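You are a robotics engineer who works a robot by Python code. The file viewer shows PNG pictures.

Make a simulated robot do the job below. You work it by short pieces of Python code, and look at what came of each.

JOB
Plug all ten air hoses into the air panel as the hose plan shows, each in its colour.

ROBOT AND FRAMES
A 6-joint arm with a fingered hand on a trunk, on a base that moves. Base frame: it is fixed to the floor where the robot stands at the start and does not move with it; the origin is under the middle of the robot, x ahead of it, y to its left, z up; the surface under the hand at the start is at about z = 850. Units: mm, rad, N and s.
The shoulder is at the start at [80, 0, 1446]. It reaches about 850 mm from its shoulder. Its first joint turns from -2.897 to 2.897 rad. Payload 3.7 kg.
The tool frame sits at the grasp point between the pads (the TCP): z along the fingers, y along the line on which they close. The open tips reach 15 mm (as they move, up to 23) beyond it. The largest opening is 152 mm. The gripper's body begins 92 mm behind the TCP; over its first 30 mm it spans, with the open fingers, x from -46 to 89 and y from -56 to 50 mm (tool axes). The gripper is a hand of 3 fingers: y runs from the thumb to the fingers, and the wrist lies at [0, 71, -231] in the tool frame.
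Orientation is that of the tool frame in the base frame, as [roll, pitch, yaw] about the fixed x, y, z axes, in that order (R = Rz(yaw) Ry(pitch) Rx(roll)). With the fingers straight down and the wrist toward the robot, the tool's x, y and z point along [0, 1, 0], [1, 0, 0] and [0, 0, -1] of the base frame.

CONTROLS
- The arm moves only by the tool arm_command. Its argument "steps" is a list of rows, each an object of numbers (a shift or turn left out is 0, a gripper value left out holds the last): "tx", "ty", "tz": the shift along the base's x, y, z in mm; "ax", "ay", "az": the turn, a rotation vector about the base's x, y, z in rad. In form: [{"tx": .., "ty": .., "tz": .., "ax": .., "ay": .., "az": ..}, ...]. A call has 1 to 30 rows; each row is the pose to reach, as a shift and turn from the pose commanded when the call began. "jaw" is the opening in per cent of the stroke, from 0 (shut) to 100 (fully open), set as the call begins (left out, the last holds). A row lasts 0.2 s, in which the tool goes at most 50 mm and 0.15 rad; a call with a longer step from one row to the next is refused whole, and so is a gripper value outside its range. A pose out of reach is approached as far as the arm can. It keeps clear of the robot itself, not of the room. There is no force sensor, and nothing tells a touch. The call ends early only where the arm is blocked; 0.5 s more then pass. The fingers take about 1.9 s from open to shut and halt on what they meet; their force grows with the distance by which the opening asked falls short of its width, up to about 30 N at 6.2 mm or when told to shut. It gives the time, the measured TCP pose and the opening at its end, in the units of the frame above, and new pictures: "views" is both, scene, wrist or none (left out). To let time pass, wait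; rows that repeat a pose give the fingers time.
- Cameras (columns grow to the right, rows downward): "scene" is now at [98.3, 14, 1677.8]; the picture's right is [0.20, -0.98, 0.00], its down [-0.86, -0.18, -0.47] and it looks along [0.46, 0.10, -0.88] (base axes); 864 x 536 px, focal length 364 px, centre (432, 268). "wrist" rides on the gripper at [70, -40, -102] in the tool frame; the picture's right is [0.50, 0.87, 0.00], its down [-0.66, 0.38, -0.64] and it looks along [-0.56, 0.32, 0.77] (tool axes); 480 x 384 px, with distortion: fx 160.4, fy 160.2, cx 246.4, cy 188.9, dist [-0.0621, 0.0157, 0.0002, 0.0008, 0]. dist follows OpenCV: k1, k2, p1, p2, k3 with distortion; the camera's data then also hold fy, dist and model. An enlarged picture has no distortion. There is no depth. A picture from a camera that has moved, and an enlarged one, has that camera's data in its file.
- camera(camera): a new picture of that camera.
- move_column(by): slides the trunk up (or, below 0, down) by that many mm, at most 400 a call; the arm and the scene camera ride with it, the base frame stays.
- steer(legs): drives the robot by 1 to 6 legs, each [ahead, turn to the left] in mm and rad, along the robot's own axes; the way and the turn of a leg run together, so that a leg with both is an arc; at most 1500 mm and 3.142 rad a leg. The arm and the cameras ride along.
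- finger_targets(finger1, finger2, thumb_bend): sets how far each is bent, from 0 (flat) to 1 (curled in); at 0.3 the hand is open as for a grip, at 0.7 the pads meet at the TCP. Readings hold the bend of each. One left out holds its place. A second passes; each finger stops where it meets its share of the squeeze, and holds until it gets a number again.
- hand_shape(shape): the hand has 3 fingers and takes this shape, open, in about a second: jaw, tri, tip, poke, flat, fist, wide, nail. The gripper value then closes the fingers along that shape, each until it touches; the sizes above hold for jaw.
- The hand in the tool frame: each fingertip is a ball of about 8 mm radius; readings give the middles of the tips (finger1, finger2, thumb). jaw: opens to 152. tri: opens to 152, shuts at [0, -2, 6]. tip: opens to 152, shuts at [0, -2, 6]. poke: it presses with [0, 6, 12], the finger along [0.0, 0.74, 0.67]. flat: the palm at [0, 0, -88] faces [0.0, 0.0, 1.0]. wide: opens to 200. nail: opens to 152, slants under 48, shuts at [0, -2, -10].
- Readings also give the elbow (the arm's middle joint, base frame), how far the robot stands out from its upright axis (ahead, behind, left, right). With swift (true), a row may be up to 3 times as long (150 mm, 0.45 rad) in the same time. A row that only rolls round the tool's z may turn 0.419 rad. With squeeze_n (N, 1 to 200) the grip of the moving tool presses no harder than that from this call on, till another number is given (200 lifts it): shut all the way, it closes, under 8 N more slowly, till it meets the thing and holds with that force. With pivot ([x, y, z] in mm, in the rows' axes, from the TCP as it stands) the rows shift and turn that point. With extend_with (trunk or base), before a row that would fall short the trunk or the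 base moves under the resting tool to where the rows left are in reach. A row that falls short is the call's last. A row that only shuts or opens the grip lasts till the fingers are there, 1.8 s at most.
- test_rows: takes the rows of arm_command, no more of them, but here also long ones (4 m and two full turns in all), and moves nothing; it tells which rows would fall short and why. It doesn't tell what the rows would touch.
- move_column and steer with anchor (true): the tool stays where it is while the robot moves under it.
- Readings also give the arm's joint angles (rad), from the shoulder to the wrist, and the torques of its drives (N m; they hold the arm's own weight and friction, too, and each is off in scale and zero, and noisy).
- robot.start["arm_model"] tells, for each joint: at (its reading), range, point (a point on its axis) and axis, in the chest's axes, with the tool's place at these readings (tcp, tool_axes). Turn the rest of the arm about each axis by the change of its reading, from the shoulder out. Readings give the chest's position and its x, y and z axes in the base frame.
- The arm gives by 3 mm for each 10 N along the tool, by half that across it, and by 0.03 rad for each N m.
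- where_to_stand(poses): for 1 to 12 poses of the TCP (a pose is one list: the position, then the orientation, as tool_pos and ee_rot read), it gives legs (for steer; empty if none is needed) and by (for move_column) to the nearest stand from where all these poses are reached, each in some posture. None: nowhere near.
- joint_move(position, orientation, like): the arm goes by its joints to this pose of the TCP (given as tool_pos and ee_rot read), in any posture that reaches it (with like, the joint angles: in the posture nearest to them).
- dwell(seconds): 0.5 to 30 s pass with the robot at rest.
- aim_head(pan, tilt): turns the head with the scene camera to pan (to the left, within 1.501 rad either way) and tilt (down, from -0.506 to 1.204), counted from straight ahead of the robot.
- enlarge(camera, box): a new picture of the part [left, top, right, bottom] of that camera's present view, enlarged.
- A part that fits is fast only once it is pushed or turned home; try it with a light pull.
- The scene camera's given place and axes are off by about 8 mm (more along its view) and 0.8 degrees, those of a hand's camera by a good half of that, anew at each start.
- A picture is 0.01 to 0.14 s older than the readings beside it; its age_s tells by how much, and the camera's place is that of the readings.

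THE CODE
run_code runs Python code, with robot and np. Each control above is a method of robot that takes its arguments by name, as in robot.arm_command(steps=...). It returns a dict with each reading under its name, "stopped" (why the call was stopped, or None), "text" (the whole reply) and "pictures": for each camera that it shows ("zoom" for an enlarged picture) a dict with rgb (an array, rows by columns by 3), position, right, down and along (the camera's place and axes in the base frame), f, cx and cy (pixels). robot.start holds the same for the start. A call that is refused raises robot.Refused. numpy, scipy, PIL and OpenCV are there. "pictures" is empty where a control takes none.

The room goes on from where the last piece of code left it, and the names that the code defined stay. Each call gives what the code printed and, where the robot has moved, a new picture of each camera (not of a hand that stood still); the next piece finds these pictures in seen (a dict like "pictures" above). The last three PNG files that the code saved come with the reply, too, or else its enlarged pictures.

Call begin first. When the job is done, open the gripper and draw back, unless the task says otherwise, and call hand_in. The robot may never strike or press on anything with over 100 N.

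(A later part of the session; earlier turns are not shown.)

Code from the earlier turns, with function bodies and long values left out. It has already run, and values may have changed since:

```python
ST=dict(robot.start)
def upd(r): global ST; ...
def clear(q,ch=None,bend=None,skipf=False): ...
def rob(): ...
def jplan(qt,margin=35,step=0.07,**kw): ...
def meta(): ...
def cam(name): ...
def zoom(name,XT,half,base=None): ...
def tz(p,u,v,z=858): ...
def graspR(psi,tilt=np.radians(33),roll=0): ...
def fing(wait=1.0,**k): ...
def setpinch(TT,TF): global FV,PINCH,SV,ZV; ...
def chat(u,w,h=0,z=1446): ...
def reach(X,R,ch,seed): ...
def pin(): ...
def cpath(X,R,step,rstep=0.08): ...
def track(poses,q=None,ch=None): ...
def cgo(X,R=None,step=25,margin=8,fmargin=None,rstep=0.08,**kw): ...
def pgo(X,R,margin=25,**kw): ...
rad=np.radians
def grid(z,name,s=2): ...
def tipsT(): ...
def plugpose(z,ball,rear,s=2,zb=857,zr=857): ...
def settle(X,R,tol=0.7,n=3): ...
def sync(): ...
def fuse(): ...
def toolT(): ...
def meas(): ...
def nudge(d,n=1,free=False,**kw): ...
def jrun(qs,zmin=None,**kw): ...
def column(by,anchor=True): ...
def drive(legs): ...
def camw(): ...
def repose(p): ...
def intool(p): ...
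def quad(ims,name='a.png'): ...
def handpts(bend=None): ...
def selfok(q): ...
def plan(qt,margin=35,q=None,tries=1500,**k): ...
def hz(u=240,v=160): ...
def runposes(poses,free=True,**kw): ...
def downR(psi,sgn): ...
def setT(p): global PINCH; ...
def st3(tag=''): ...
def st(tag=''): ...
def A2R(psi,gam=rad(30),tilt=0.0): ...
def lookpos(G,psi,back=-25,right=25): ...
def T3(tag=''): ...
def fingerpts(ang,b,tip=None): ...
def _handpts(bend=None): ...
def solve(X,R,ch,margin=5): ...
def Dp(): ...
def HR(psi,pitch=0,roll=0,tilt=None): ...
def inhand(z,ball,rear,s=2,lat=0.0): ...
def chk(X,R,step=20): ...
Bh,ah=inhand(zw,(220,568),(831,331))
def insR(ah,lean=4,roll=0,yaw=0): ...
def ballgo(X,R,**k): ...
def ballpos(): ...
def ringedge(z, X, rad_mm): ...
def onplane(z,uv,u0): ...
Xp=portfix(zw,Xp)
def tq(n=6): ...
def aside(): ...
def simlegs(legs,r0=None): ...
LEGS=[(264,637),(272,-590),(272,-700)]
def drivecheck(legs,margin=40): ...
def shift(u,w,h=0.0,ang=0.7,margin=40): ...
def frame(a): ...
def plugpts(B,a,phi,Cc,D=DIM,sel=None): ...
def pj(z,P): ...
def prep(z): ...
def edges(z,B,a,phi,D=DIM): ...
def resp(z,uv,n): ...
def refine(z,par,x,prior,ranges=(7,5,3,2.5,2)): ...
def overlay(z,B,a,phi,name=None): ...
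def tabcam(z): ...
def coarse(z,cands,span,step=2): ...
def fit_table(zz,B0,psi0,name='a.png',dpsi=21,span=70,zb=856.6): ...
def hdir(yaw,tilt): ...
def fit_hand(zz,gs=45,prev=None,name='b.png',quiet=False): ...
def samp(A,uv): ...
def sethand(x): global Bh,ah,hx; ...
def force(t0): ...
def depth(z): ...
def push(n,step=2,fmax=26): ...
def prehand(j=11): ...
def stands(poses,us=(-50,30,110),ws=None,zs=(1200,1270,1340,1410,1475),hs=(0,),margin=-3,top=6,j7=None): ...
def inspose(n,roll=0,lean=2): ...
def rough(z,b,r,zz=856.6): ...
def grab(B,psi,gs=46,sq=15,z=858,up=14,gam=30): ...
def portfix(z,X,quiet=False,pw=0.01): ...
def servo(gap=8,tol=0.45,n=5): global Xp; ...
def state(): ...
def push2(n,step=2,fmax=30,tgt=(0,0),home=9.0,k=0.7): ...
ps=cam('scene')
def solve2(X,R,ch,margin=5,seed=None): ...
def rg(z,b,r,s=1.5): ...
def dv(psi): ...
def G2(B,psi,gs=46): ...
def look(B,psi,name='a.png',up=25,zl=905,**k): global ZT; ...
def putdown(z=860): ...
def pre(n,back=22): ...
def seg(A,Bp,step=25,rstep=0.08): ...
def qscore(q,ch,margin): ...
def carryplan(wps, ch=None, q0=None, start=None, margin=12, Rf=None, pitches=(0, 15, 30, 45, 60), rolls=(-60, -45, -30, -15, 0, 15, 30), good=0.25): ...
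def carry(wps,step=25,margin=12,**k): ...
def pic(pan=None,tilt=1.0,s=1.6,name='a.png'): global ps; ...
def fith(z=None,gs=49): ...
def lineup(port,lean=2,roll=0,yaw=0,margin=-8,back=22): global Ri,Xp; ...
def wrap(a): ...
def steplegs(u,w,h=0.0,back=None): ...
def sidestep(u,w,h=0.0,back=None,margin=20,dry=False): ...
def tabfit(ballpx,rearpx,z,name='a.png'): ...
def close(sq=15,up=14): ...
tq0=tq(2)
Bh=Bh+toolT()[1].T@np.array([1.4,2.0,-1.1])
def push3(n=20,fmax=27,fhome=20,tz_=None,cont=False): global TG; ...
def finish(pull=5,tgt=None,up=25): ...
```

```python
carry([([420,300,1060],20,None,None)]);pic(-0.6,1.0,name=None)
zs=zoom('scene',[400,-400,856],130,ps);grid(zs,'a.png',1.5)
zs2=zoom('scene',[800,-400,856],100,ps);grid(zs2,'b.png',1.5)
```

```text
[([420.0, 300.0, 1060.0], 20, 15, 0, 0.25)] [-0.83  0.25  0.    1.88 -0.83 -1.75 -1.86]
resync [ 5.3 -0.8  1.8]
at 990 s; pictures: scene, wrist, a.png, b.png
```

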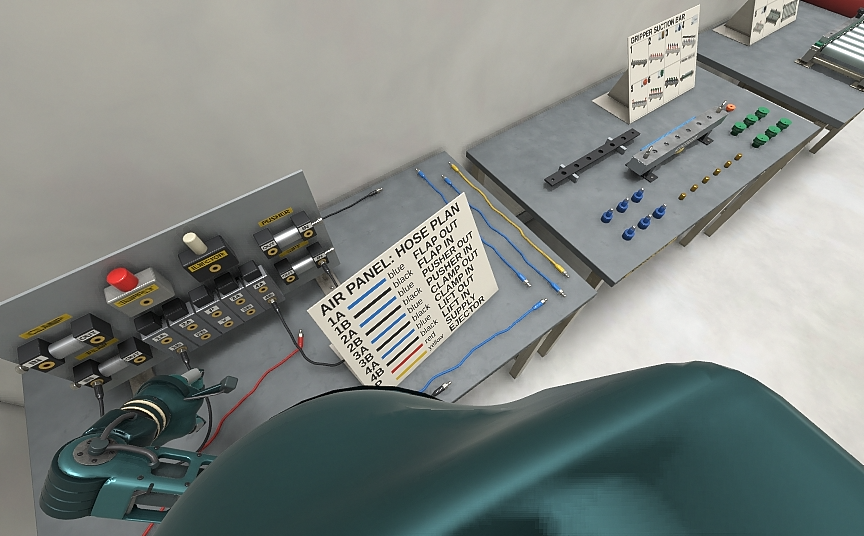

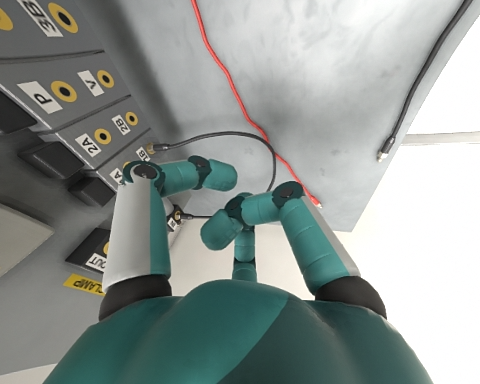

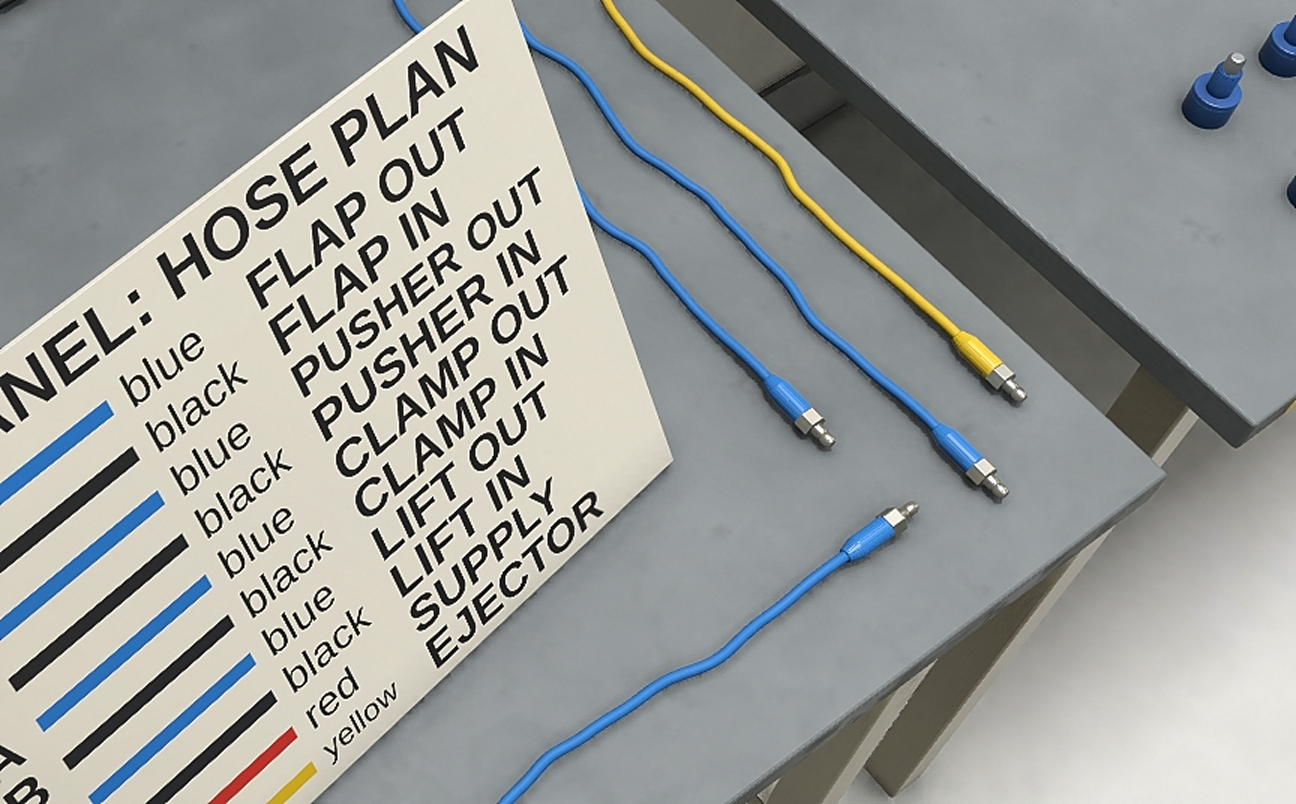

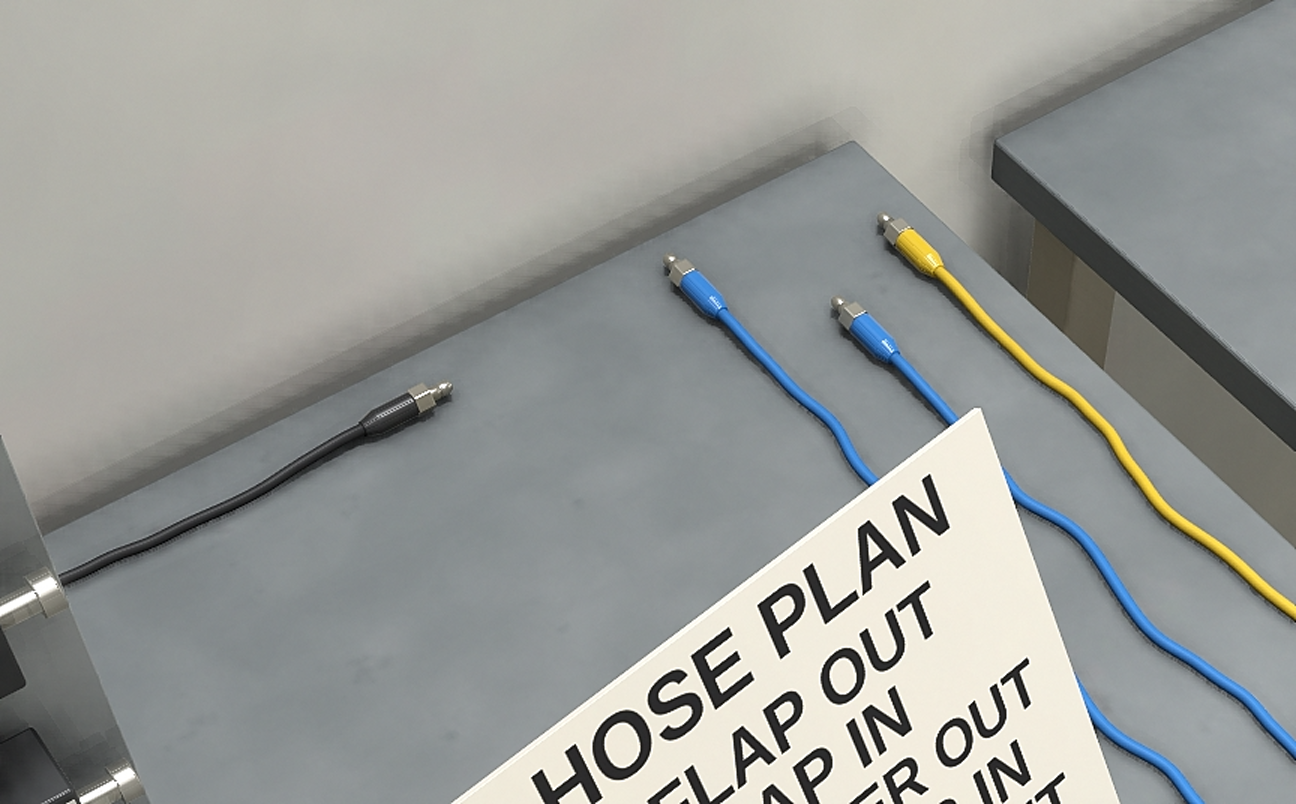

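```python
PL={}
for n,z_,b,r in (('B1r',zs,(912,508),(845,556)),('B2n',zs,(828,441),(769,378)),('B3n',zs,(1002,492),(938,428)),('Yn',zs,(1019,396),(957,335)),('B2f',zs2,(669,260),(724,315)),('B3f',zs2,(837,302),(895,358)),('Yf',zs2,(883,218),(940,272)),('K4r',zs2,(446,388),(363,430))):
    print(n,end=' ');PL[n]=rg(z_,b,r)
def pickposes(B,psi): return [(G2(B,psi,44.5),A2R(psi)),(lookpos(B-35*dv(psi),psi,-32,-25),A2R(psi))]
print('B1r');o=stands(pickposes(*PL['B1r']),us=(-160,-100,-40,20),ws=(-100,-200,-300),zs=(1475,),margin=5)
for n in ('B2n','B3n','Yn'):
    print(n);o=stands(pickposes(*PL[n]),us=(-160,-100,0,100,170),ws=(-100,-230,-400,-600,-750),zs=(1475,),margin=5,top=5)
```

```text
B1r rough [ 268.8 -470.9  856.6] -90.0 48.3
B2n rough [ 324.5 -462.9  856.6] 178.6 48.3
B3n rough [ 248.  -516.4  856.6] 179.3 47.8
Yn rough [ 284.5 -567.5  856.6] 178.6 48.1
B2f rough [ 877.1 -464.2  856.6] 0.6 49.8
B3f rough [ 801.  -516.9  856.6] 0.4 49.2
Yf rough [ 837.  -573.   856.6] -0.2 49.7
K4r rough [ 866.8 -322.9  856.6] -89.6 48.0
B1r
(0.38, -40, -100, 0, 1475, array([ 0.77,  0.38,  0.  ,  0.97, -0.67, -1.57, -1.22]))
(0.37, 20, -100, 0, 1475, array([ 0.89,  0.23,  0.  ,  1.2 , -0.69, -1.56, -1.36]))
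(np.float64(0.25), -160, -200, 0, 1475, array([ 0.42,  0.61,  0.  ,  0.56, -0.55, -1.61, -0.84]))
(0.19, -100, -200, 0, 1475, array([ 0.48,  0.34,  0.  ,  1.04, -0.59, -1.76, -1.  ]))
(0.17, 20, -200, 0, 1475, array([ 0.67,  0.  ,  0.  ,  1.49, -0.65, -1.75, -1.23]))
(0.15, -40, -200, 0, 1475, array([ 0.57,  0.16,  0.  ,  1.3 , -0.62, -1.78, -1.12]))
B2n
B3n
(np.float64(0.33), -160, -750, 0, 1475, array([-0.39,  0.6 ,  0.  ,  0.58,  0.71, -1.34,  1.22]))
(0.33, -100, -750, 0, 1475, array([-0.45,  0.33,  0.  ,  1.05,  0.7 , -1.46,  1.4 ]))
(0.08, -160, -600, 0, 1475, array([-0.05,  0.41,  0.  ,  0.91,  0.62, -1.66,  1.06]))
(0.03, -100, -600, 0, 1475, array([-0.06,  0.19,  0.  ,  1.25,  0.63, -1.75,  1.14]))
Yn
(0.24, -100, -750, 0, 1475, array([-0.3 ,  0.39,  0.  ,  0.96,  0.68, -1.52,  1.27]))
(0.07, -160, -600, 0, 1475, array([ 0.07,  0.62,  0.  ,  0.54,  0.57, -1.58,  0.88]))
at 990 s; pictures: none, as the robot has not moved
```

```python
carry([([430,290,1010],20,0,0)]);sidestep(50,200);prehand(17)
carry([([340,480,940],85,0,0)]);w=repose(cam('wrist'));grid(w,'a.png',2)
```

```text
[([430.0, 290.0, 1010.0], 20, np.int64(0), np.int64(0), 0.24)] [-0.73  0.36  0.    1.59 -0.71 -1.77 -1.92]
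rob [ 49.96 211.86   0.02] hand [ 429.  284. 1007.] None
36.1 1017.9 27.9 [1.0, 0.7, 0.55] [[-18.0, -11.0, -47.1], [-17.9, 9.6, -9.5], [0.9, -21.2, -10.4]]
[([340.0, 480.0, 940.0], 85, np.int64(0), np.int64(0), 0.38)] [-0.97 -0.07  0.    1.88 -0.38 -1.22 -2.55]
at 1021 s; pictures: scene, wrist, a.png
```

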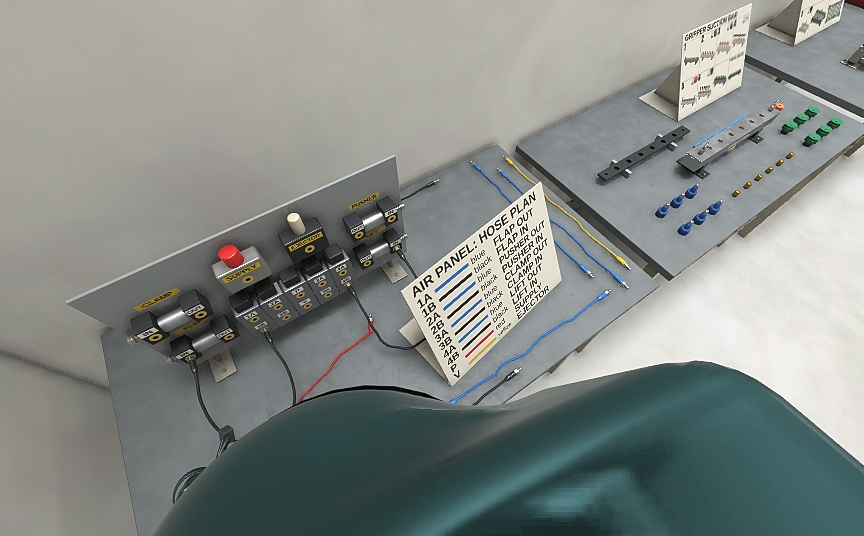

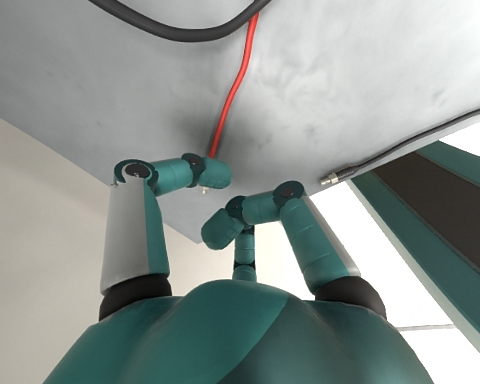

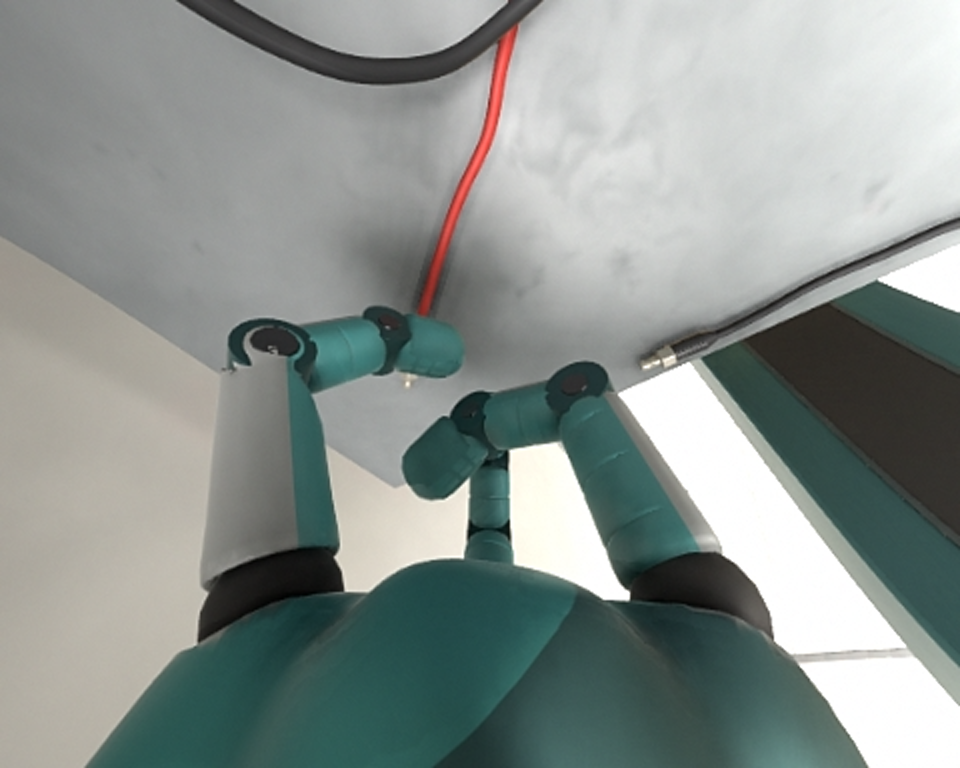

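```python
P=[tz(w,*(np.array(uv)/2),853.3) for uv in ((425,310),(440,255),(462,195),(408,383))];print(np.round(P))
G=P[0]*0.7+P[1]*0.3;G[2]=859;Rg=HR(100,5,0)
cgo(G+[0,0,25],Rg,margin=0);cgo(G,Rg,step=8,fmargin=-8);ims=[cam('wrist')['rgb']]
cgo([G[0]+60,545,859],HR(95,5,0),step=12,fmargin=-8);cgo([480,555,859],HR(85,5,0),step=12,fmargin=-8);ims.append(cam('wrist')['rgb'])
nudge([-4,0,0]);nudge([0,0,40],4);carry([([400,520,980],70,0,0)]);ims.append(cam('wrist')['rgb']);quad(ims)
carry([([430,290,1010],20,0,0)]);pic(0.3,1.05,name=None)
```

```text
[[349. 518. 853.]
 [370. 488. 853.]
 [387. 459. 853.]
 [311. 570. 853.]]
[([400.0, 520.0, 980.0], 70, np.int64(0), np.int64(0), 0.5)] [-0.94  0.17  0.    1.74 -0.48 -1.4  -2.4 ]
[([430.0, 290.0, 1010.0], 20, np.int64(0), np.int64(0), 0.29)] [-0.43 -0.03  0.    2.11 -0.64 -1.72 -2.2 ]
at 1035 s; pictures: scene, wrist, a.png
```

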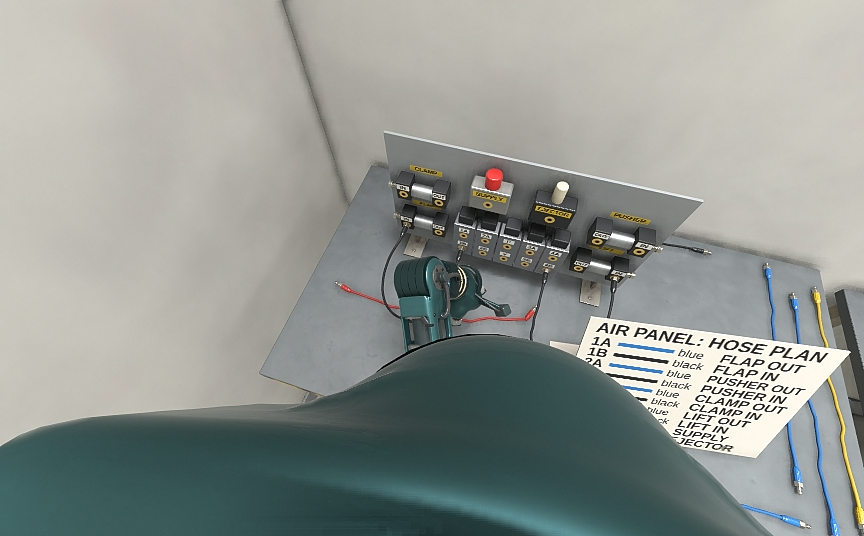

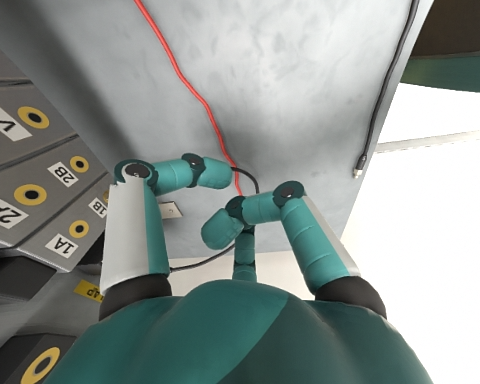

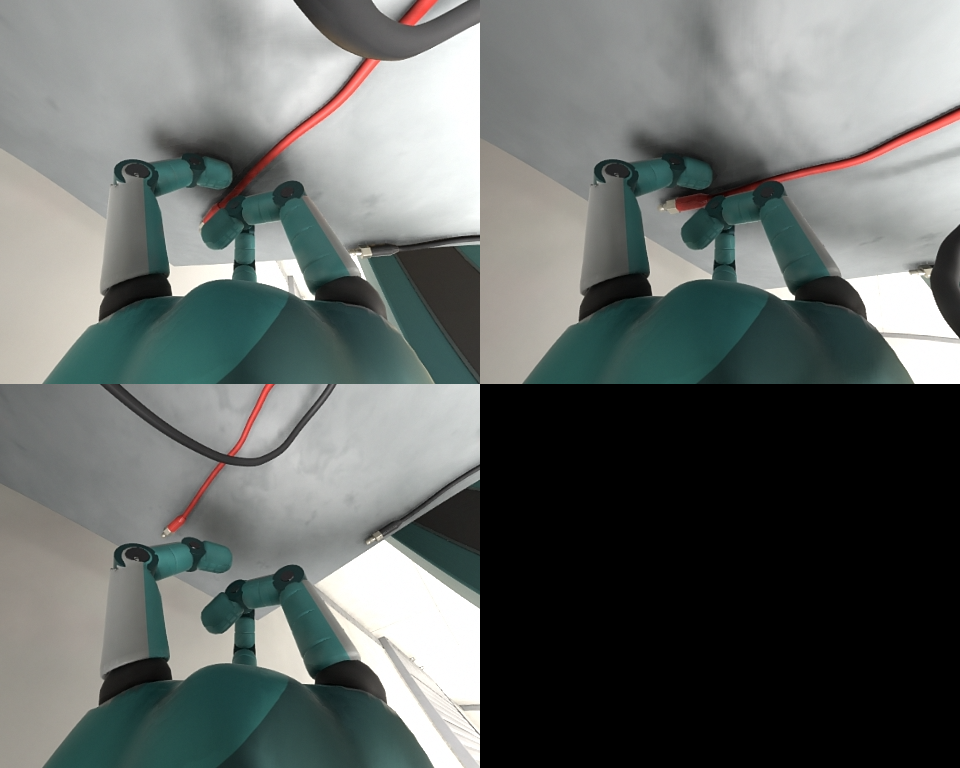

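```python
o=stands(pickposes(*PL['B1r']),us=(-70,-30,10),ws=(-40,-100),zs=(1475,),hs=(-1.34,),margin=5)
ch=chat(0,0,0,1475);res=[]
for u in (400,450,500):
  for psi_ in (-60,-40,-20,0,20):
    for pitch in (15,30,45,60,75):
      for roll in (-60,-45,-30,-15):
        X=np.array([u-1000,0,1400.]);c_=chat(-1000,0,0,1475);b=solve2(X,HR(psi_,pitch,roll,0),c_,5)
        if b: res.append((round(b[0],2),u,psi_,pitch,roll,b[1].round(2)))
res.sort(key=lambda a:-a[0])
for u in (400,450,500):
    for r in [r for r in res if r[1]==u][:5]: print(r)
```

```text
(0.41, -30, -40, -1.34, 1475, array([-0.68,  0.5 ,  0.  ,  0.75, -0.64, -1.56, -1.08]))
(0.34, 10, -40, -1.34, 1475, array([-0.62,  0.36,  0.  ,  0.99, -0.66, -1.61, -1.19]))
(0.31, -70, -100, -1.34, 1475, array([-0.84,  0.51,  0.  ,  0.75, -0.58, -1.65, -0.95]))
(0.23, -30, -100, -1.34, 1475, array([-0.8 ,  0.35,  0.  ,  1.01, -0.61, -1.72, -1.05]))
(0.2, 10, -100, -1.34, 1475, array([-0.74,  0.23,  0.  ,  1.2 , -0.63, -1.74, -1.13]))
(0.37, 400, 0, 60, -60, array([-0.73,  0.44,  0.  ,  2.2 , -2.29, -1.56, -2.14]))
(0.37, 400, 0, 75, -60, array([-0.72,  0.4 ,  0.  ,  2.17, -2.36, -1.63, -1.84]))
(0.35, 400, 0, 45, -60, array([-0.73,  0.48,  0.  ,  2.21, -2.2 , -1.52, -2.44]))
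(0.32, 400, -20, 60, -45, array([-0.69,  0.55,  0.  ,  2.12, -2.32, -1.69, -2.17]))
(0.31, 400, -40, 75, -15, array([-0.74,  0.47,  0.  ,  2.25, -2.28, -1.69, -1.87]))
(0.47, 450, 0, 45, -60, array([-0.64,  0.55,  0.  ,  2.05, -2.12, -1.54, -2.34]))
(0.43, 450, 0, 60, -60, array([-0.64,  0.51,  0.  ,  2.04, -2.21, -1.58, -2.05]))
(0.39, 450, -20, 75, -30, array([-0.66,  0.47,  0.  ,  2.17, -2.13, -1.62, -1.81]))
(0.37, 450, 0, 30, -60, array([-0.63,  0.6 ,  0.  ,  2.05, -2.03, -1.53, -2.63]))
(0.36, 450, 0, 75, -60, array([-0.63,  0.48,  0.  ,  2.  , -2.28, -1.65, -1.75]))
(0.48, 500, 0, 75, -45, array([-0.59,  0.48,  0.  ,  2.09, -2.01, -1.52, -1.72]))
(0.47, 500, 0, 30, -60, array([-0.56,  0.68,  0.  ,  1.86, -1.97, -1.54, -2.52]))
(0.46, 500, 0, 45, -60, array([-0.56,  0.63,  0.  ,  1.87, -2.07, -1.55, -2.24]))
(0.46, 500, 0, 45, -45, array([-0.57,  0.65,  0.  ,  2.09, -1.83, -1.55, -2.37]))
(0.46, 500, 0, 60, -45, array([-0.58,  0.56,  0.  ,  2.11, -1.92, -1.52, -2.06]))
at 1035 s; pictures: none, as the robot has not moved
```

```python
QH=np.array([-0.64,0.55,0,2.05,-2.12,-1.54,-2.34])
def goto(u,w,h=0.0,back=None,margin=40):
    legs=steplegs(u,w,h,back);drivecheck(legs,margin);drive(legs);print('rob',rob().round(2))
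prehand();jplan(QH);goto(-20,-50,-1.34,back=False)
B,psi=look(*PL['B1r'])
```

```text
28.5 1037.9 26.6 [1.0, 0.72, 0.57] [[-17.9, -10.1, -47.2], [-13.7, 8.2, -9.9], [0.1, -16.7, -10.1]]
STOP stopped in leg 1: the robot was blocked (the scanner: something stands in the base's way); the commanded pose is now the measured one
rob [ 49.92 211.67  -1.8 ]
cart: ('unreachable', array([ 197., -398., 1045.]), array([-0.79,  1.09,  0.  ,  0.19, -1.  , -1.57, -1.2 ]), np.float64(4.415113961025135))
Traceback (most recent call last):
  File "code179", line 5, in <module>
    B,psi=look(*PL['B1r'])
          ~~~~^^^^^^^^^^^^
  File "code126", line 5, in look
    except AssertionError as e: print('cart:',e);pgo(X+[0,0,up],R,margin=10)
                                                 ~~~^^^^^^^^^^^^^^^^^^^^^^^^
  File "code30", line 35, in pgo
    q=bestik(np.array(X,float)-R@PINCH,R,margin);assert q is not None,'no ik';jplan(q,**kw);cgo(X,R)
                                                        ^^^^^^^^^^^^^
AssertionError: no ik
at 1052 s; pictures: scene, wrist
```

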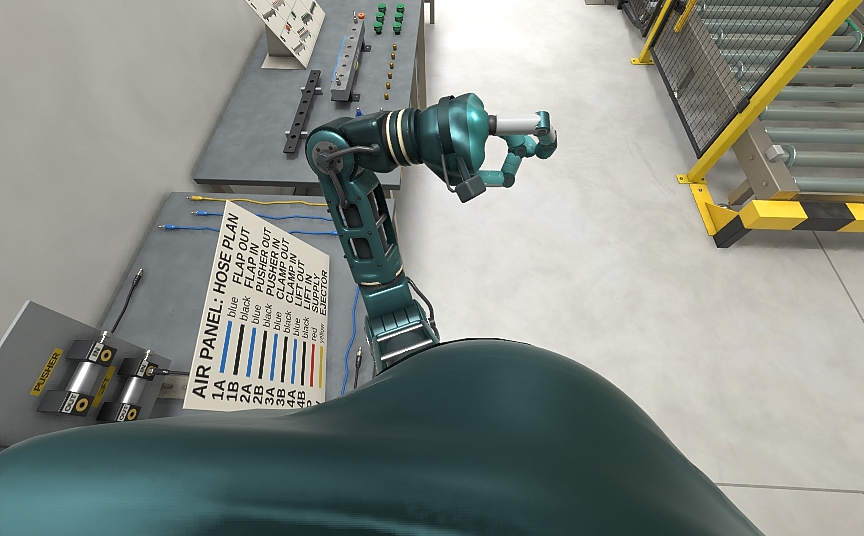

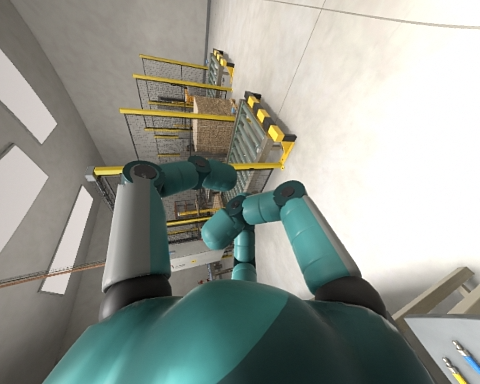

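```python
print(ST['text'][-1200:] if 'text' in ST else ST.keys())
pic(1.45,1.2,name=None)
```

```text
time: 0.0
tool_pos: [538.0, -14.1, 923.4]
ee_rot: [-3.14, 0.0, 1.572]
opening: 152.1
shape: jaw
bend: [0.3, 0.3, 0.3]
fingertips: [[72.7, 41.9, 5.8], [-73.8, 41.3, 6.3], [-0.5, -84.6, 6.1]]
joint angles: [0.024, 0.876, 0.0, 0.435, -0.017, -2.011, -0.026]
joint torques: [-0.42, 14.85, -0.15, 5.16, -0.13, -0.88, -0.03]
elbow: [364.1, -6.4, 1253.5]
trunk travel left (down, up): [-806.0, 34.0]
robot x, y, heading: [1.5, 3.6, -0.006]
stands out: [660.0, 268.0, 304.0, 304.0]
chest position: [0.1, 0.6, 1445.7]
chest axes: [[1.0, 0.0, 0.0], [0.0, 1.0, 0.0], [0.0, 0.0, 1.0]]
head pan, tilt: [0.202, 1.077]
at 1053 s; pictures: scene, wrist
```

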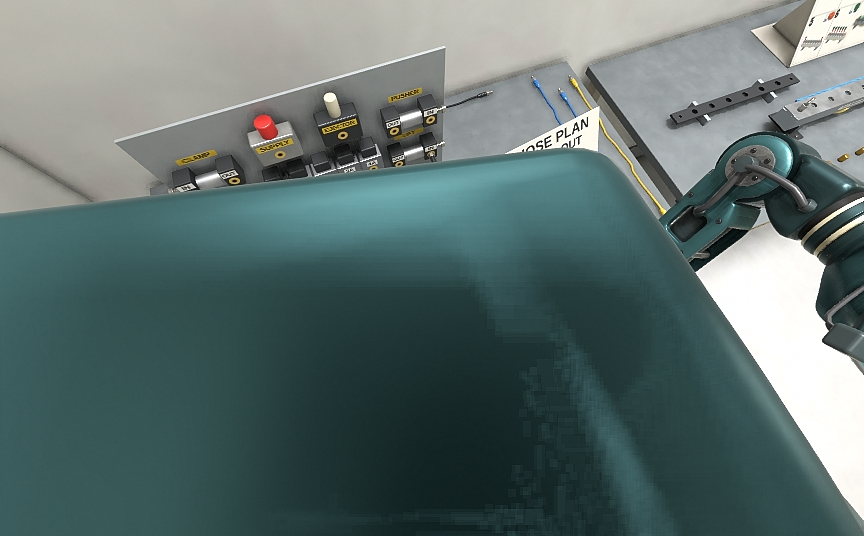

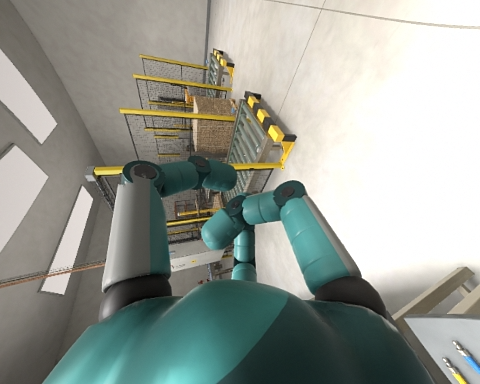

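```python
def baseok(u,w,h):
    assert min(np.hypot(u-a,w-b) for a,b in LEGS)>365 and w<450,('base near leg/wall',u,w)
    m=max(u+x*np.cos(h)-y*np.sin(h) for x,y in ((-35,130),(-35,-130),(-268,110),(-268,-110)));assert m<188,('column near table',u,w,h)
def drivecheck(legs,margin=40):
    q=np.array(ST['joint angles']);z=ST['chest position'][2];worst=(1e9,)
    for u,w,h in simlegs(legs):
        worst=min(worst,clear(q,chat(u,w,h,z))+(round(u),round(w)));baseok(u,w,h)
    assert worst[0]>margin,worst
def sidestep(u,w,h=0.0,back=None,margin=20,dry=False):
    legs=steplegs(u,w,h,back);q=np.array(ST['joint angles']);z=ST['chest position'][2];p,R=toolT();m=9
    for uu,ww,hh in simlegs(legs):
        baseok(uu,ww,hh);ch=chat(uu,ww,hh,z);q=track([(p,R)],q,ch)[0];m=min(m,qscore(q,ch,margin));assert m>0.03,('arm',uu,ww,hh,q.round(2),clear(q,ch),selfok(q))
    if dry: print(np.round(legs,2),m);return
    r=upd(robot.steer(legs=[[float(a),float(b)] for a,b in legs],anchor=True));sync()
    print('rob',rob().round(2),'hand',pin()[0].round(),r['stopped'])
def goto(u,w,h=0.0,back=None,margin=40):
    legs=steplegs(u,w,h,back);drivecheck(legs,margin);r=drive(legs);print('rob',rob().round(2));assert not r['stopped']
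upd(robot.aim_head(pan=0.5,tilt=1.0));r=drive([[0,0.15],[255,0],[0,0.31]]);print(rob());assert not r['stopped']
B,psi=look(*PL['B1r'])
```

```text
[ 28.694 -44.274  -1.337]
cart: ('unreachable', array([ 200., -476., 1176.]), array([-0.68,  0.43,  0.  ,  1.8 , -1.65, -2.01, -2.03]), np.float64(7.832811000501905))
table fit [ 268.3 -471.1  856.1] psi -90.2 pitch 0.3 score 69
at 1065 s; pictures: scene, wrist, a.png
```

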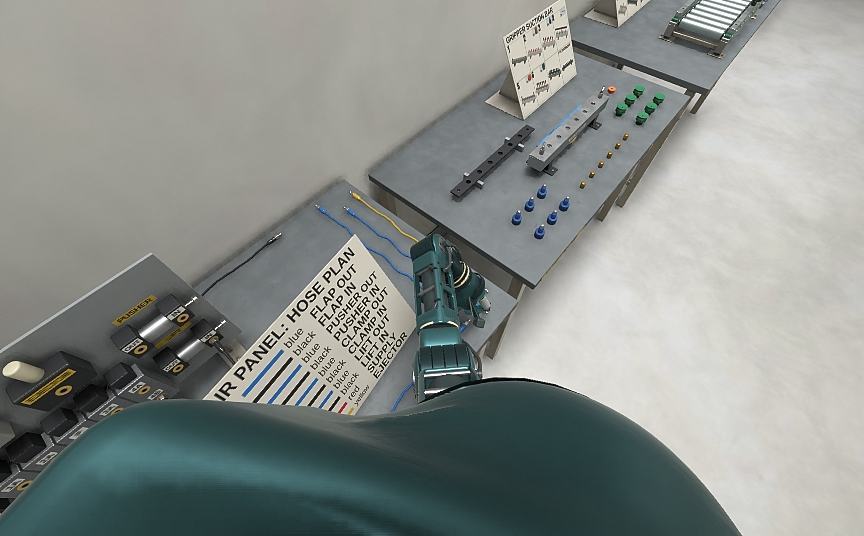

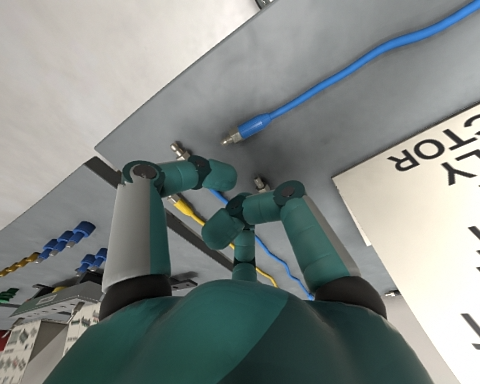

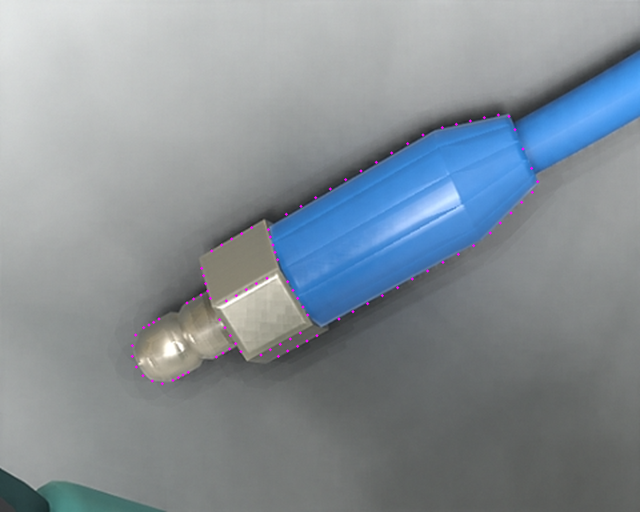

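```python
grab(B,psi);nudge([0,0,15],2);x,s=fit_hand(hz(218,192),gs=48);sethand(x)
```

```text
22.6 1068.9 4.1 [0.82, 0.73, 0.6] [[-4.2, -1.6, -18.5], [-12.5, 7.0, -9.9], [-0.8, -12.3, -9.0]]
13.0 1072.9 24.0 [1.0, 0.76, 0.95] [[-19.2, -10.8, -47.0], [-6.0, 3.3, -13.5], [0.5, -7.9, -13.2]]
hand fit [-53.4 -30.9 -11.7] yaw 29.5 tilt -10.9 gs 56.8 off [-2.1 -1.2 12.3] score 13
at 1074 s; pictures: scene, wrist, a.png, b.png
```

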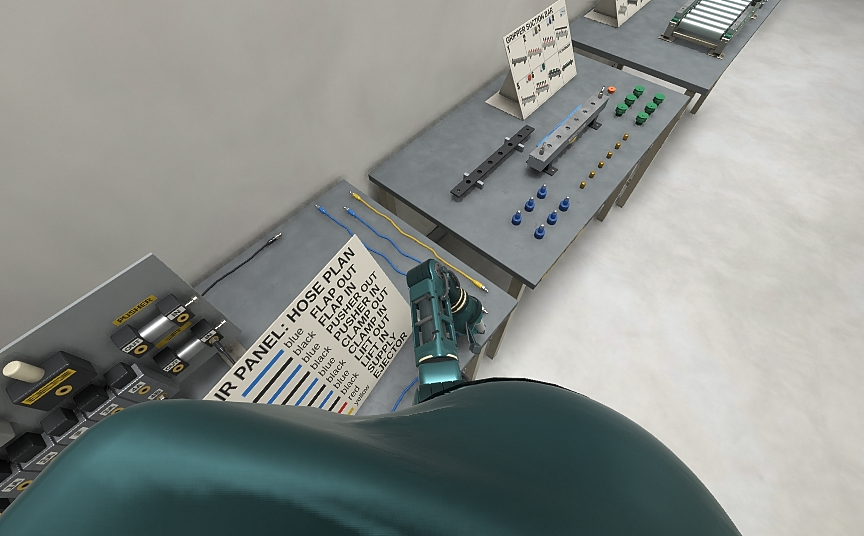

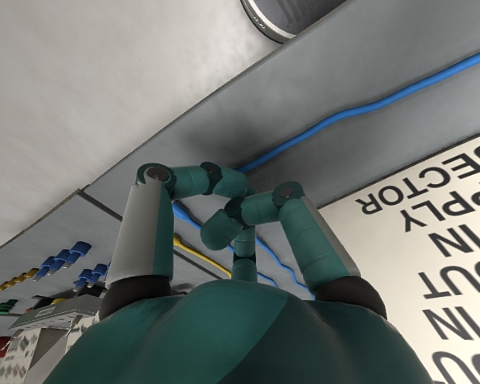

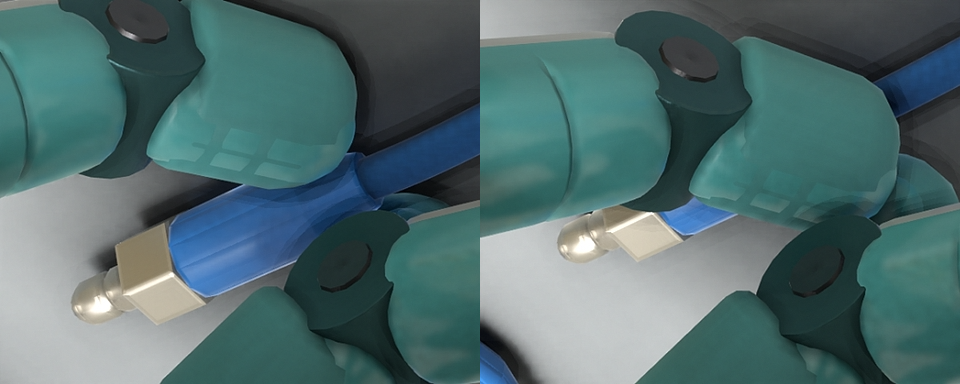

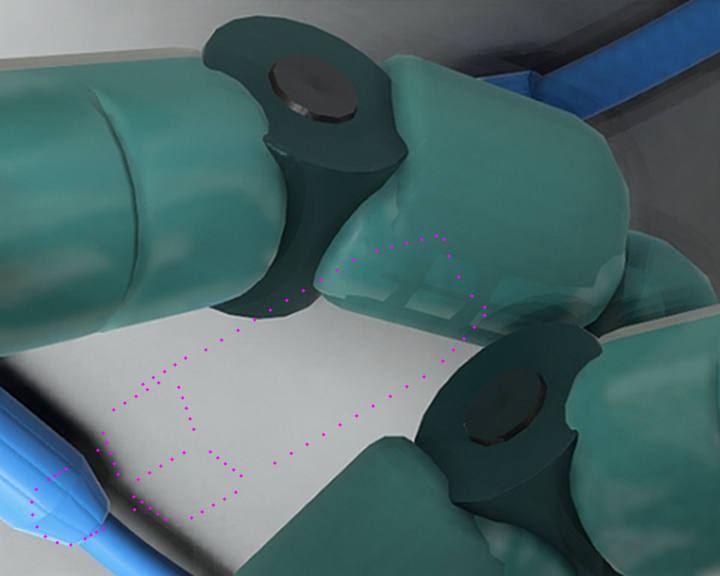

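```python
prehand();B,psi=look(B,psi,up=0)
G=G2(B,psi,43.5);Rg=A2R(psi);cgo(G+[0,0,25],Rg);cgo(G+[0,0,4],Rg,step=7,fmargin=-8);tq0=tq(3)
for i in range(8):
    nudge([0,0,-1]);t=np.array(ST['fingertips']);print(pin()[0][2].round(1),'meas',meas()[2].round(1),'F',force(tq0).round(1),t[1:,2])
    if abs(force(tq0)[2])>8: break
```

```text
28.4 1077.4 27.0 [1.0, 0.72, 0.57] [[-18.1, -10.8, -47.2], [-14.3, 8.0, -9.0], [-0.2, -16.6, -10.3]]
table fit [ 267.9 -476.   856.5] psi -90.2 pitch 0.8 score 67
861.2 meas 860.6 F [-0.5 -1.3 -0.6] [ -9.  -10.3]
860.2 meas 860.9 F [ 0.2 -1.  -0.5] [ -9.  -10.3]
859.2 meas 858.5 F [ 0.2 -0.1  0.9] [ -9.  -10.3]
858.2 meas 859.1 F [0.2 0.9 0.7] [ -9.  -10.3]
857.2 meas 858.7 F [ 0.3 -0.7 -1.8] [-10.6 -10.3]
856.2 meas 858.2 F [ 0.1 -2.5 -5.4] [-10.6 -10.3]
855.2 meas 856.3 F [ 1.  -1.6 -4.7] [-10.6 -10. ]
854.2 meas 855.9 F [ 1.  -1.8 -6.7] [-10.  -10.3]
at 1086 s; pictures: scene, wrist, a.png
```

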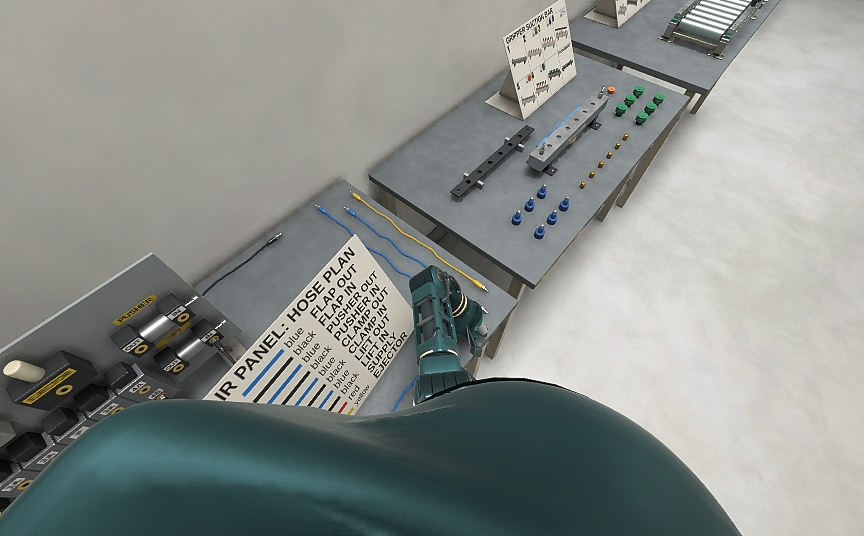

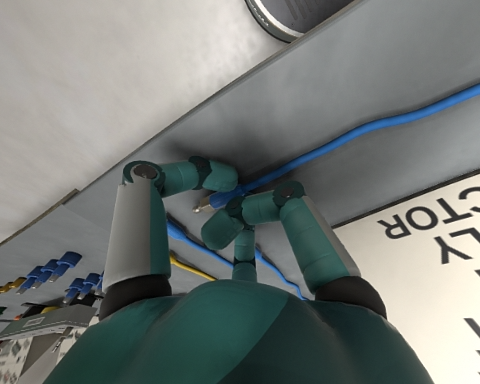

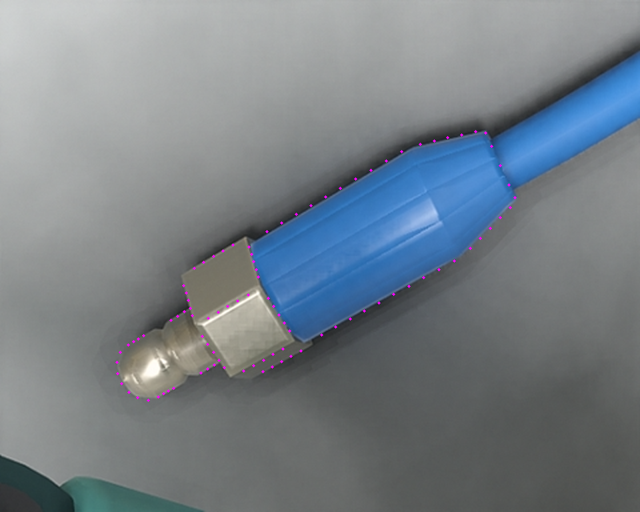

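```python
nudge([0,0,1]);close(sq=8,up=16);nudge([0,0,15],2);T3(Dp());x,s=fit_hand(hz(218,192),gs=47);sethand(x)
```

```text
23.4 1087.3 6.1 [0.86, 0.73, 0.58] [[-9.9, -4.8, -21.9], [-11.0, 7.1, -11.0], [-0.4, -13.8, -11.0]]
22.9 1091.7 24.5 [0.99, 0.73, 0.59] [[-19.1, -10.3, -45.0], [-11.0, 7.1, -11.0], [0.3, -12.8, -11.0]]
22.9 1092.6 24.6 [0.99, 0.73, 0.59] [[-18.5, -10.9, -45.6], [-11.0, 7.1, -11.0], [0.3, -12.8, -11.0]]
hand fit [-41.9 -24.9  -9. ] yaw 30.9 tilt -2.7 gs 42.6 off [-0.1 -0.2  4. ] score 48
at 1093 s; pictures: scene, wrist, a.png, b.png
```

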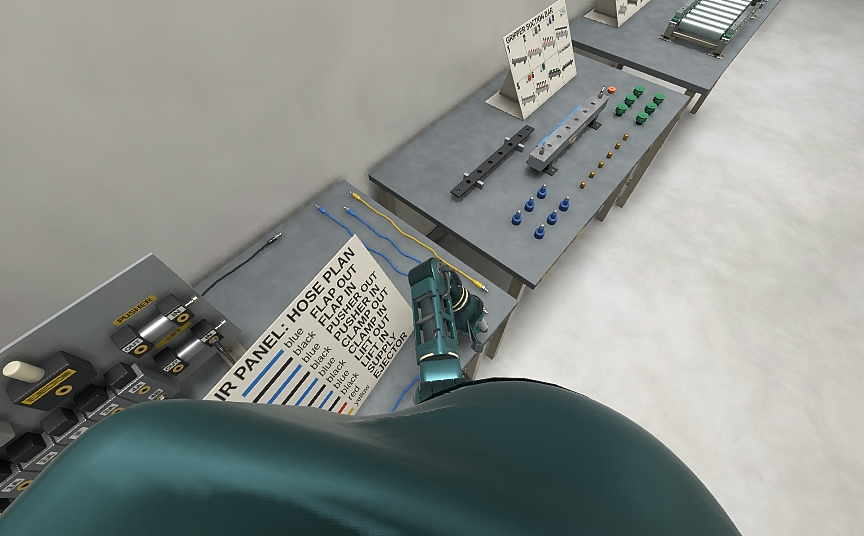

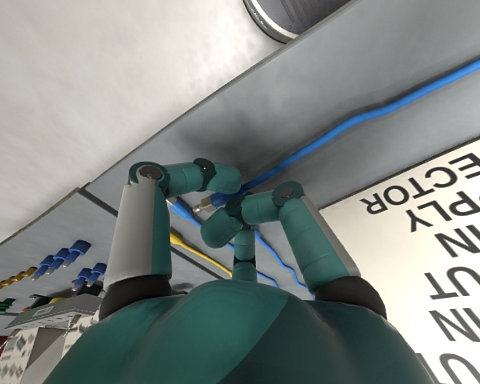

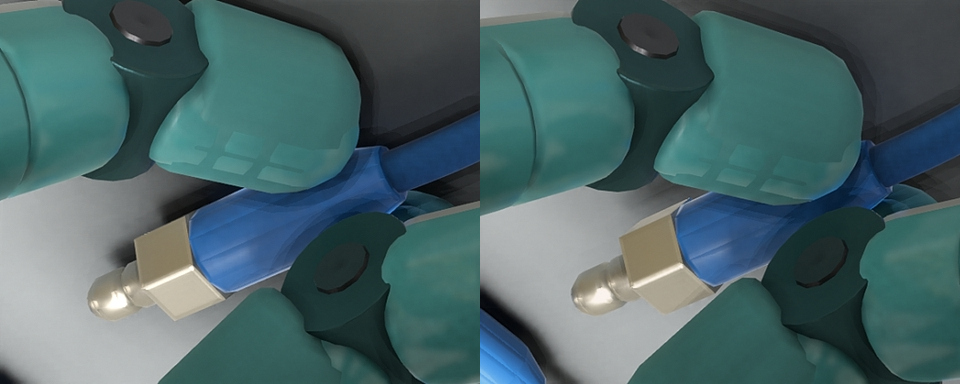

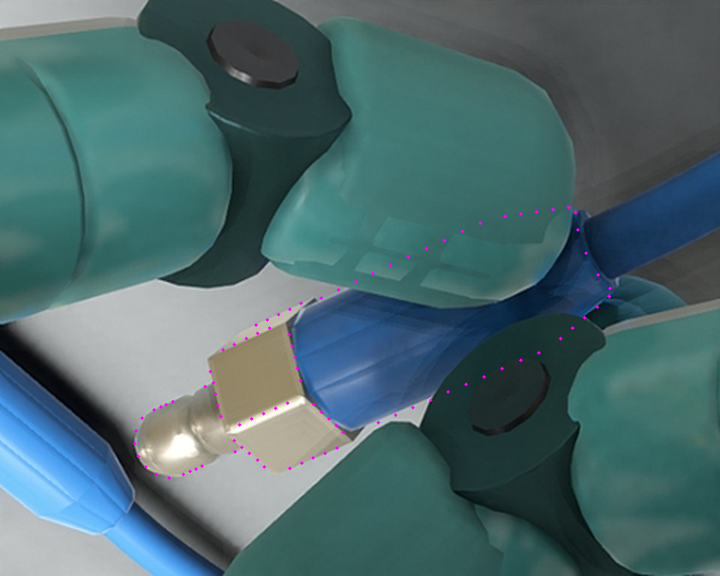

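```python
def putdown(z=860):
    X,R=pin();nudge([0,0,z-X[2]],max(2,int(abs(z-X[2])/8)))
    upd(robot.arm_command(steps=[{}]*3,jaw=14));nudge([0,0,25],3);prehand()
def grab(B,psi,gs=48.5,sq=8,z=855.7,up=16,gam=30):
    G=G2(B,psi,gs);G[2]=z;Rg=A2R(psi,rad(gam),0)
    cgo(G+[0,0,27],Rg);cgo(G+[0,0,6],Rg,step=7,fmargin=-8);nudge([0,0,-6],3);close(sq,up)
    nudge([0,0,12],2);x,s=fit_hand(hz(218,192),gs=gs);sethand(x);return s
putdown();B,psi=look(B,psi,up=0,name='c.png');grab(B,psi)
```

```text
29.3 1100.3 26.7 [1.0, 0.72, 0.57] [[-19.0, -10.8, -46.6], [-13.5, 8.5, -9.4], [-0.3, -17.6, -10.8]]
table fit [ 259.8 -462.2  856.6] psi -107.0 pitch 15.1 score 22
resync [-0.4  1.1  5.3]
15.6 1106.2 0.0 [0.85, 0.74, 0.89] [[-9.2, -5.3, -20.7], [-6.7, 4.7, -7.2], [0.9, -8.8, -8.8]]
13.4 1109.6 28.0 [1.0, 0.75, 0.63] [[-19.3, -11.4, -47.8], [-5.4, 3.2, -6.1], [0.5, -8.7, -8.2]]
hand fit [-50.7 -30.8 -14.2] yaw 30.9 tilt -3.7 gs 56.1 off [-0.2  0.7 -3.3] score 11
at 1110 s; pictures: scene, wrist, c.png, a.png, b.png
```

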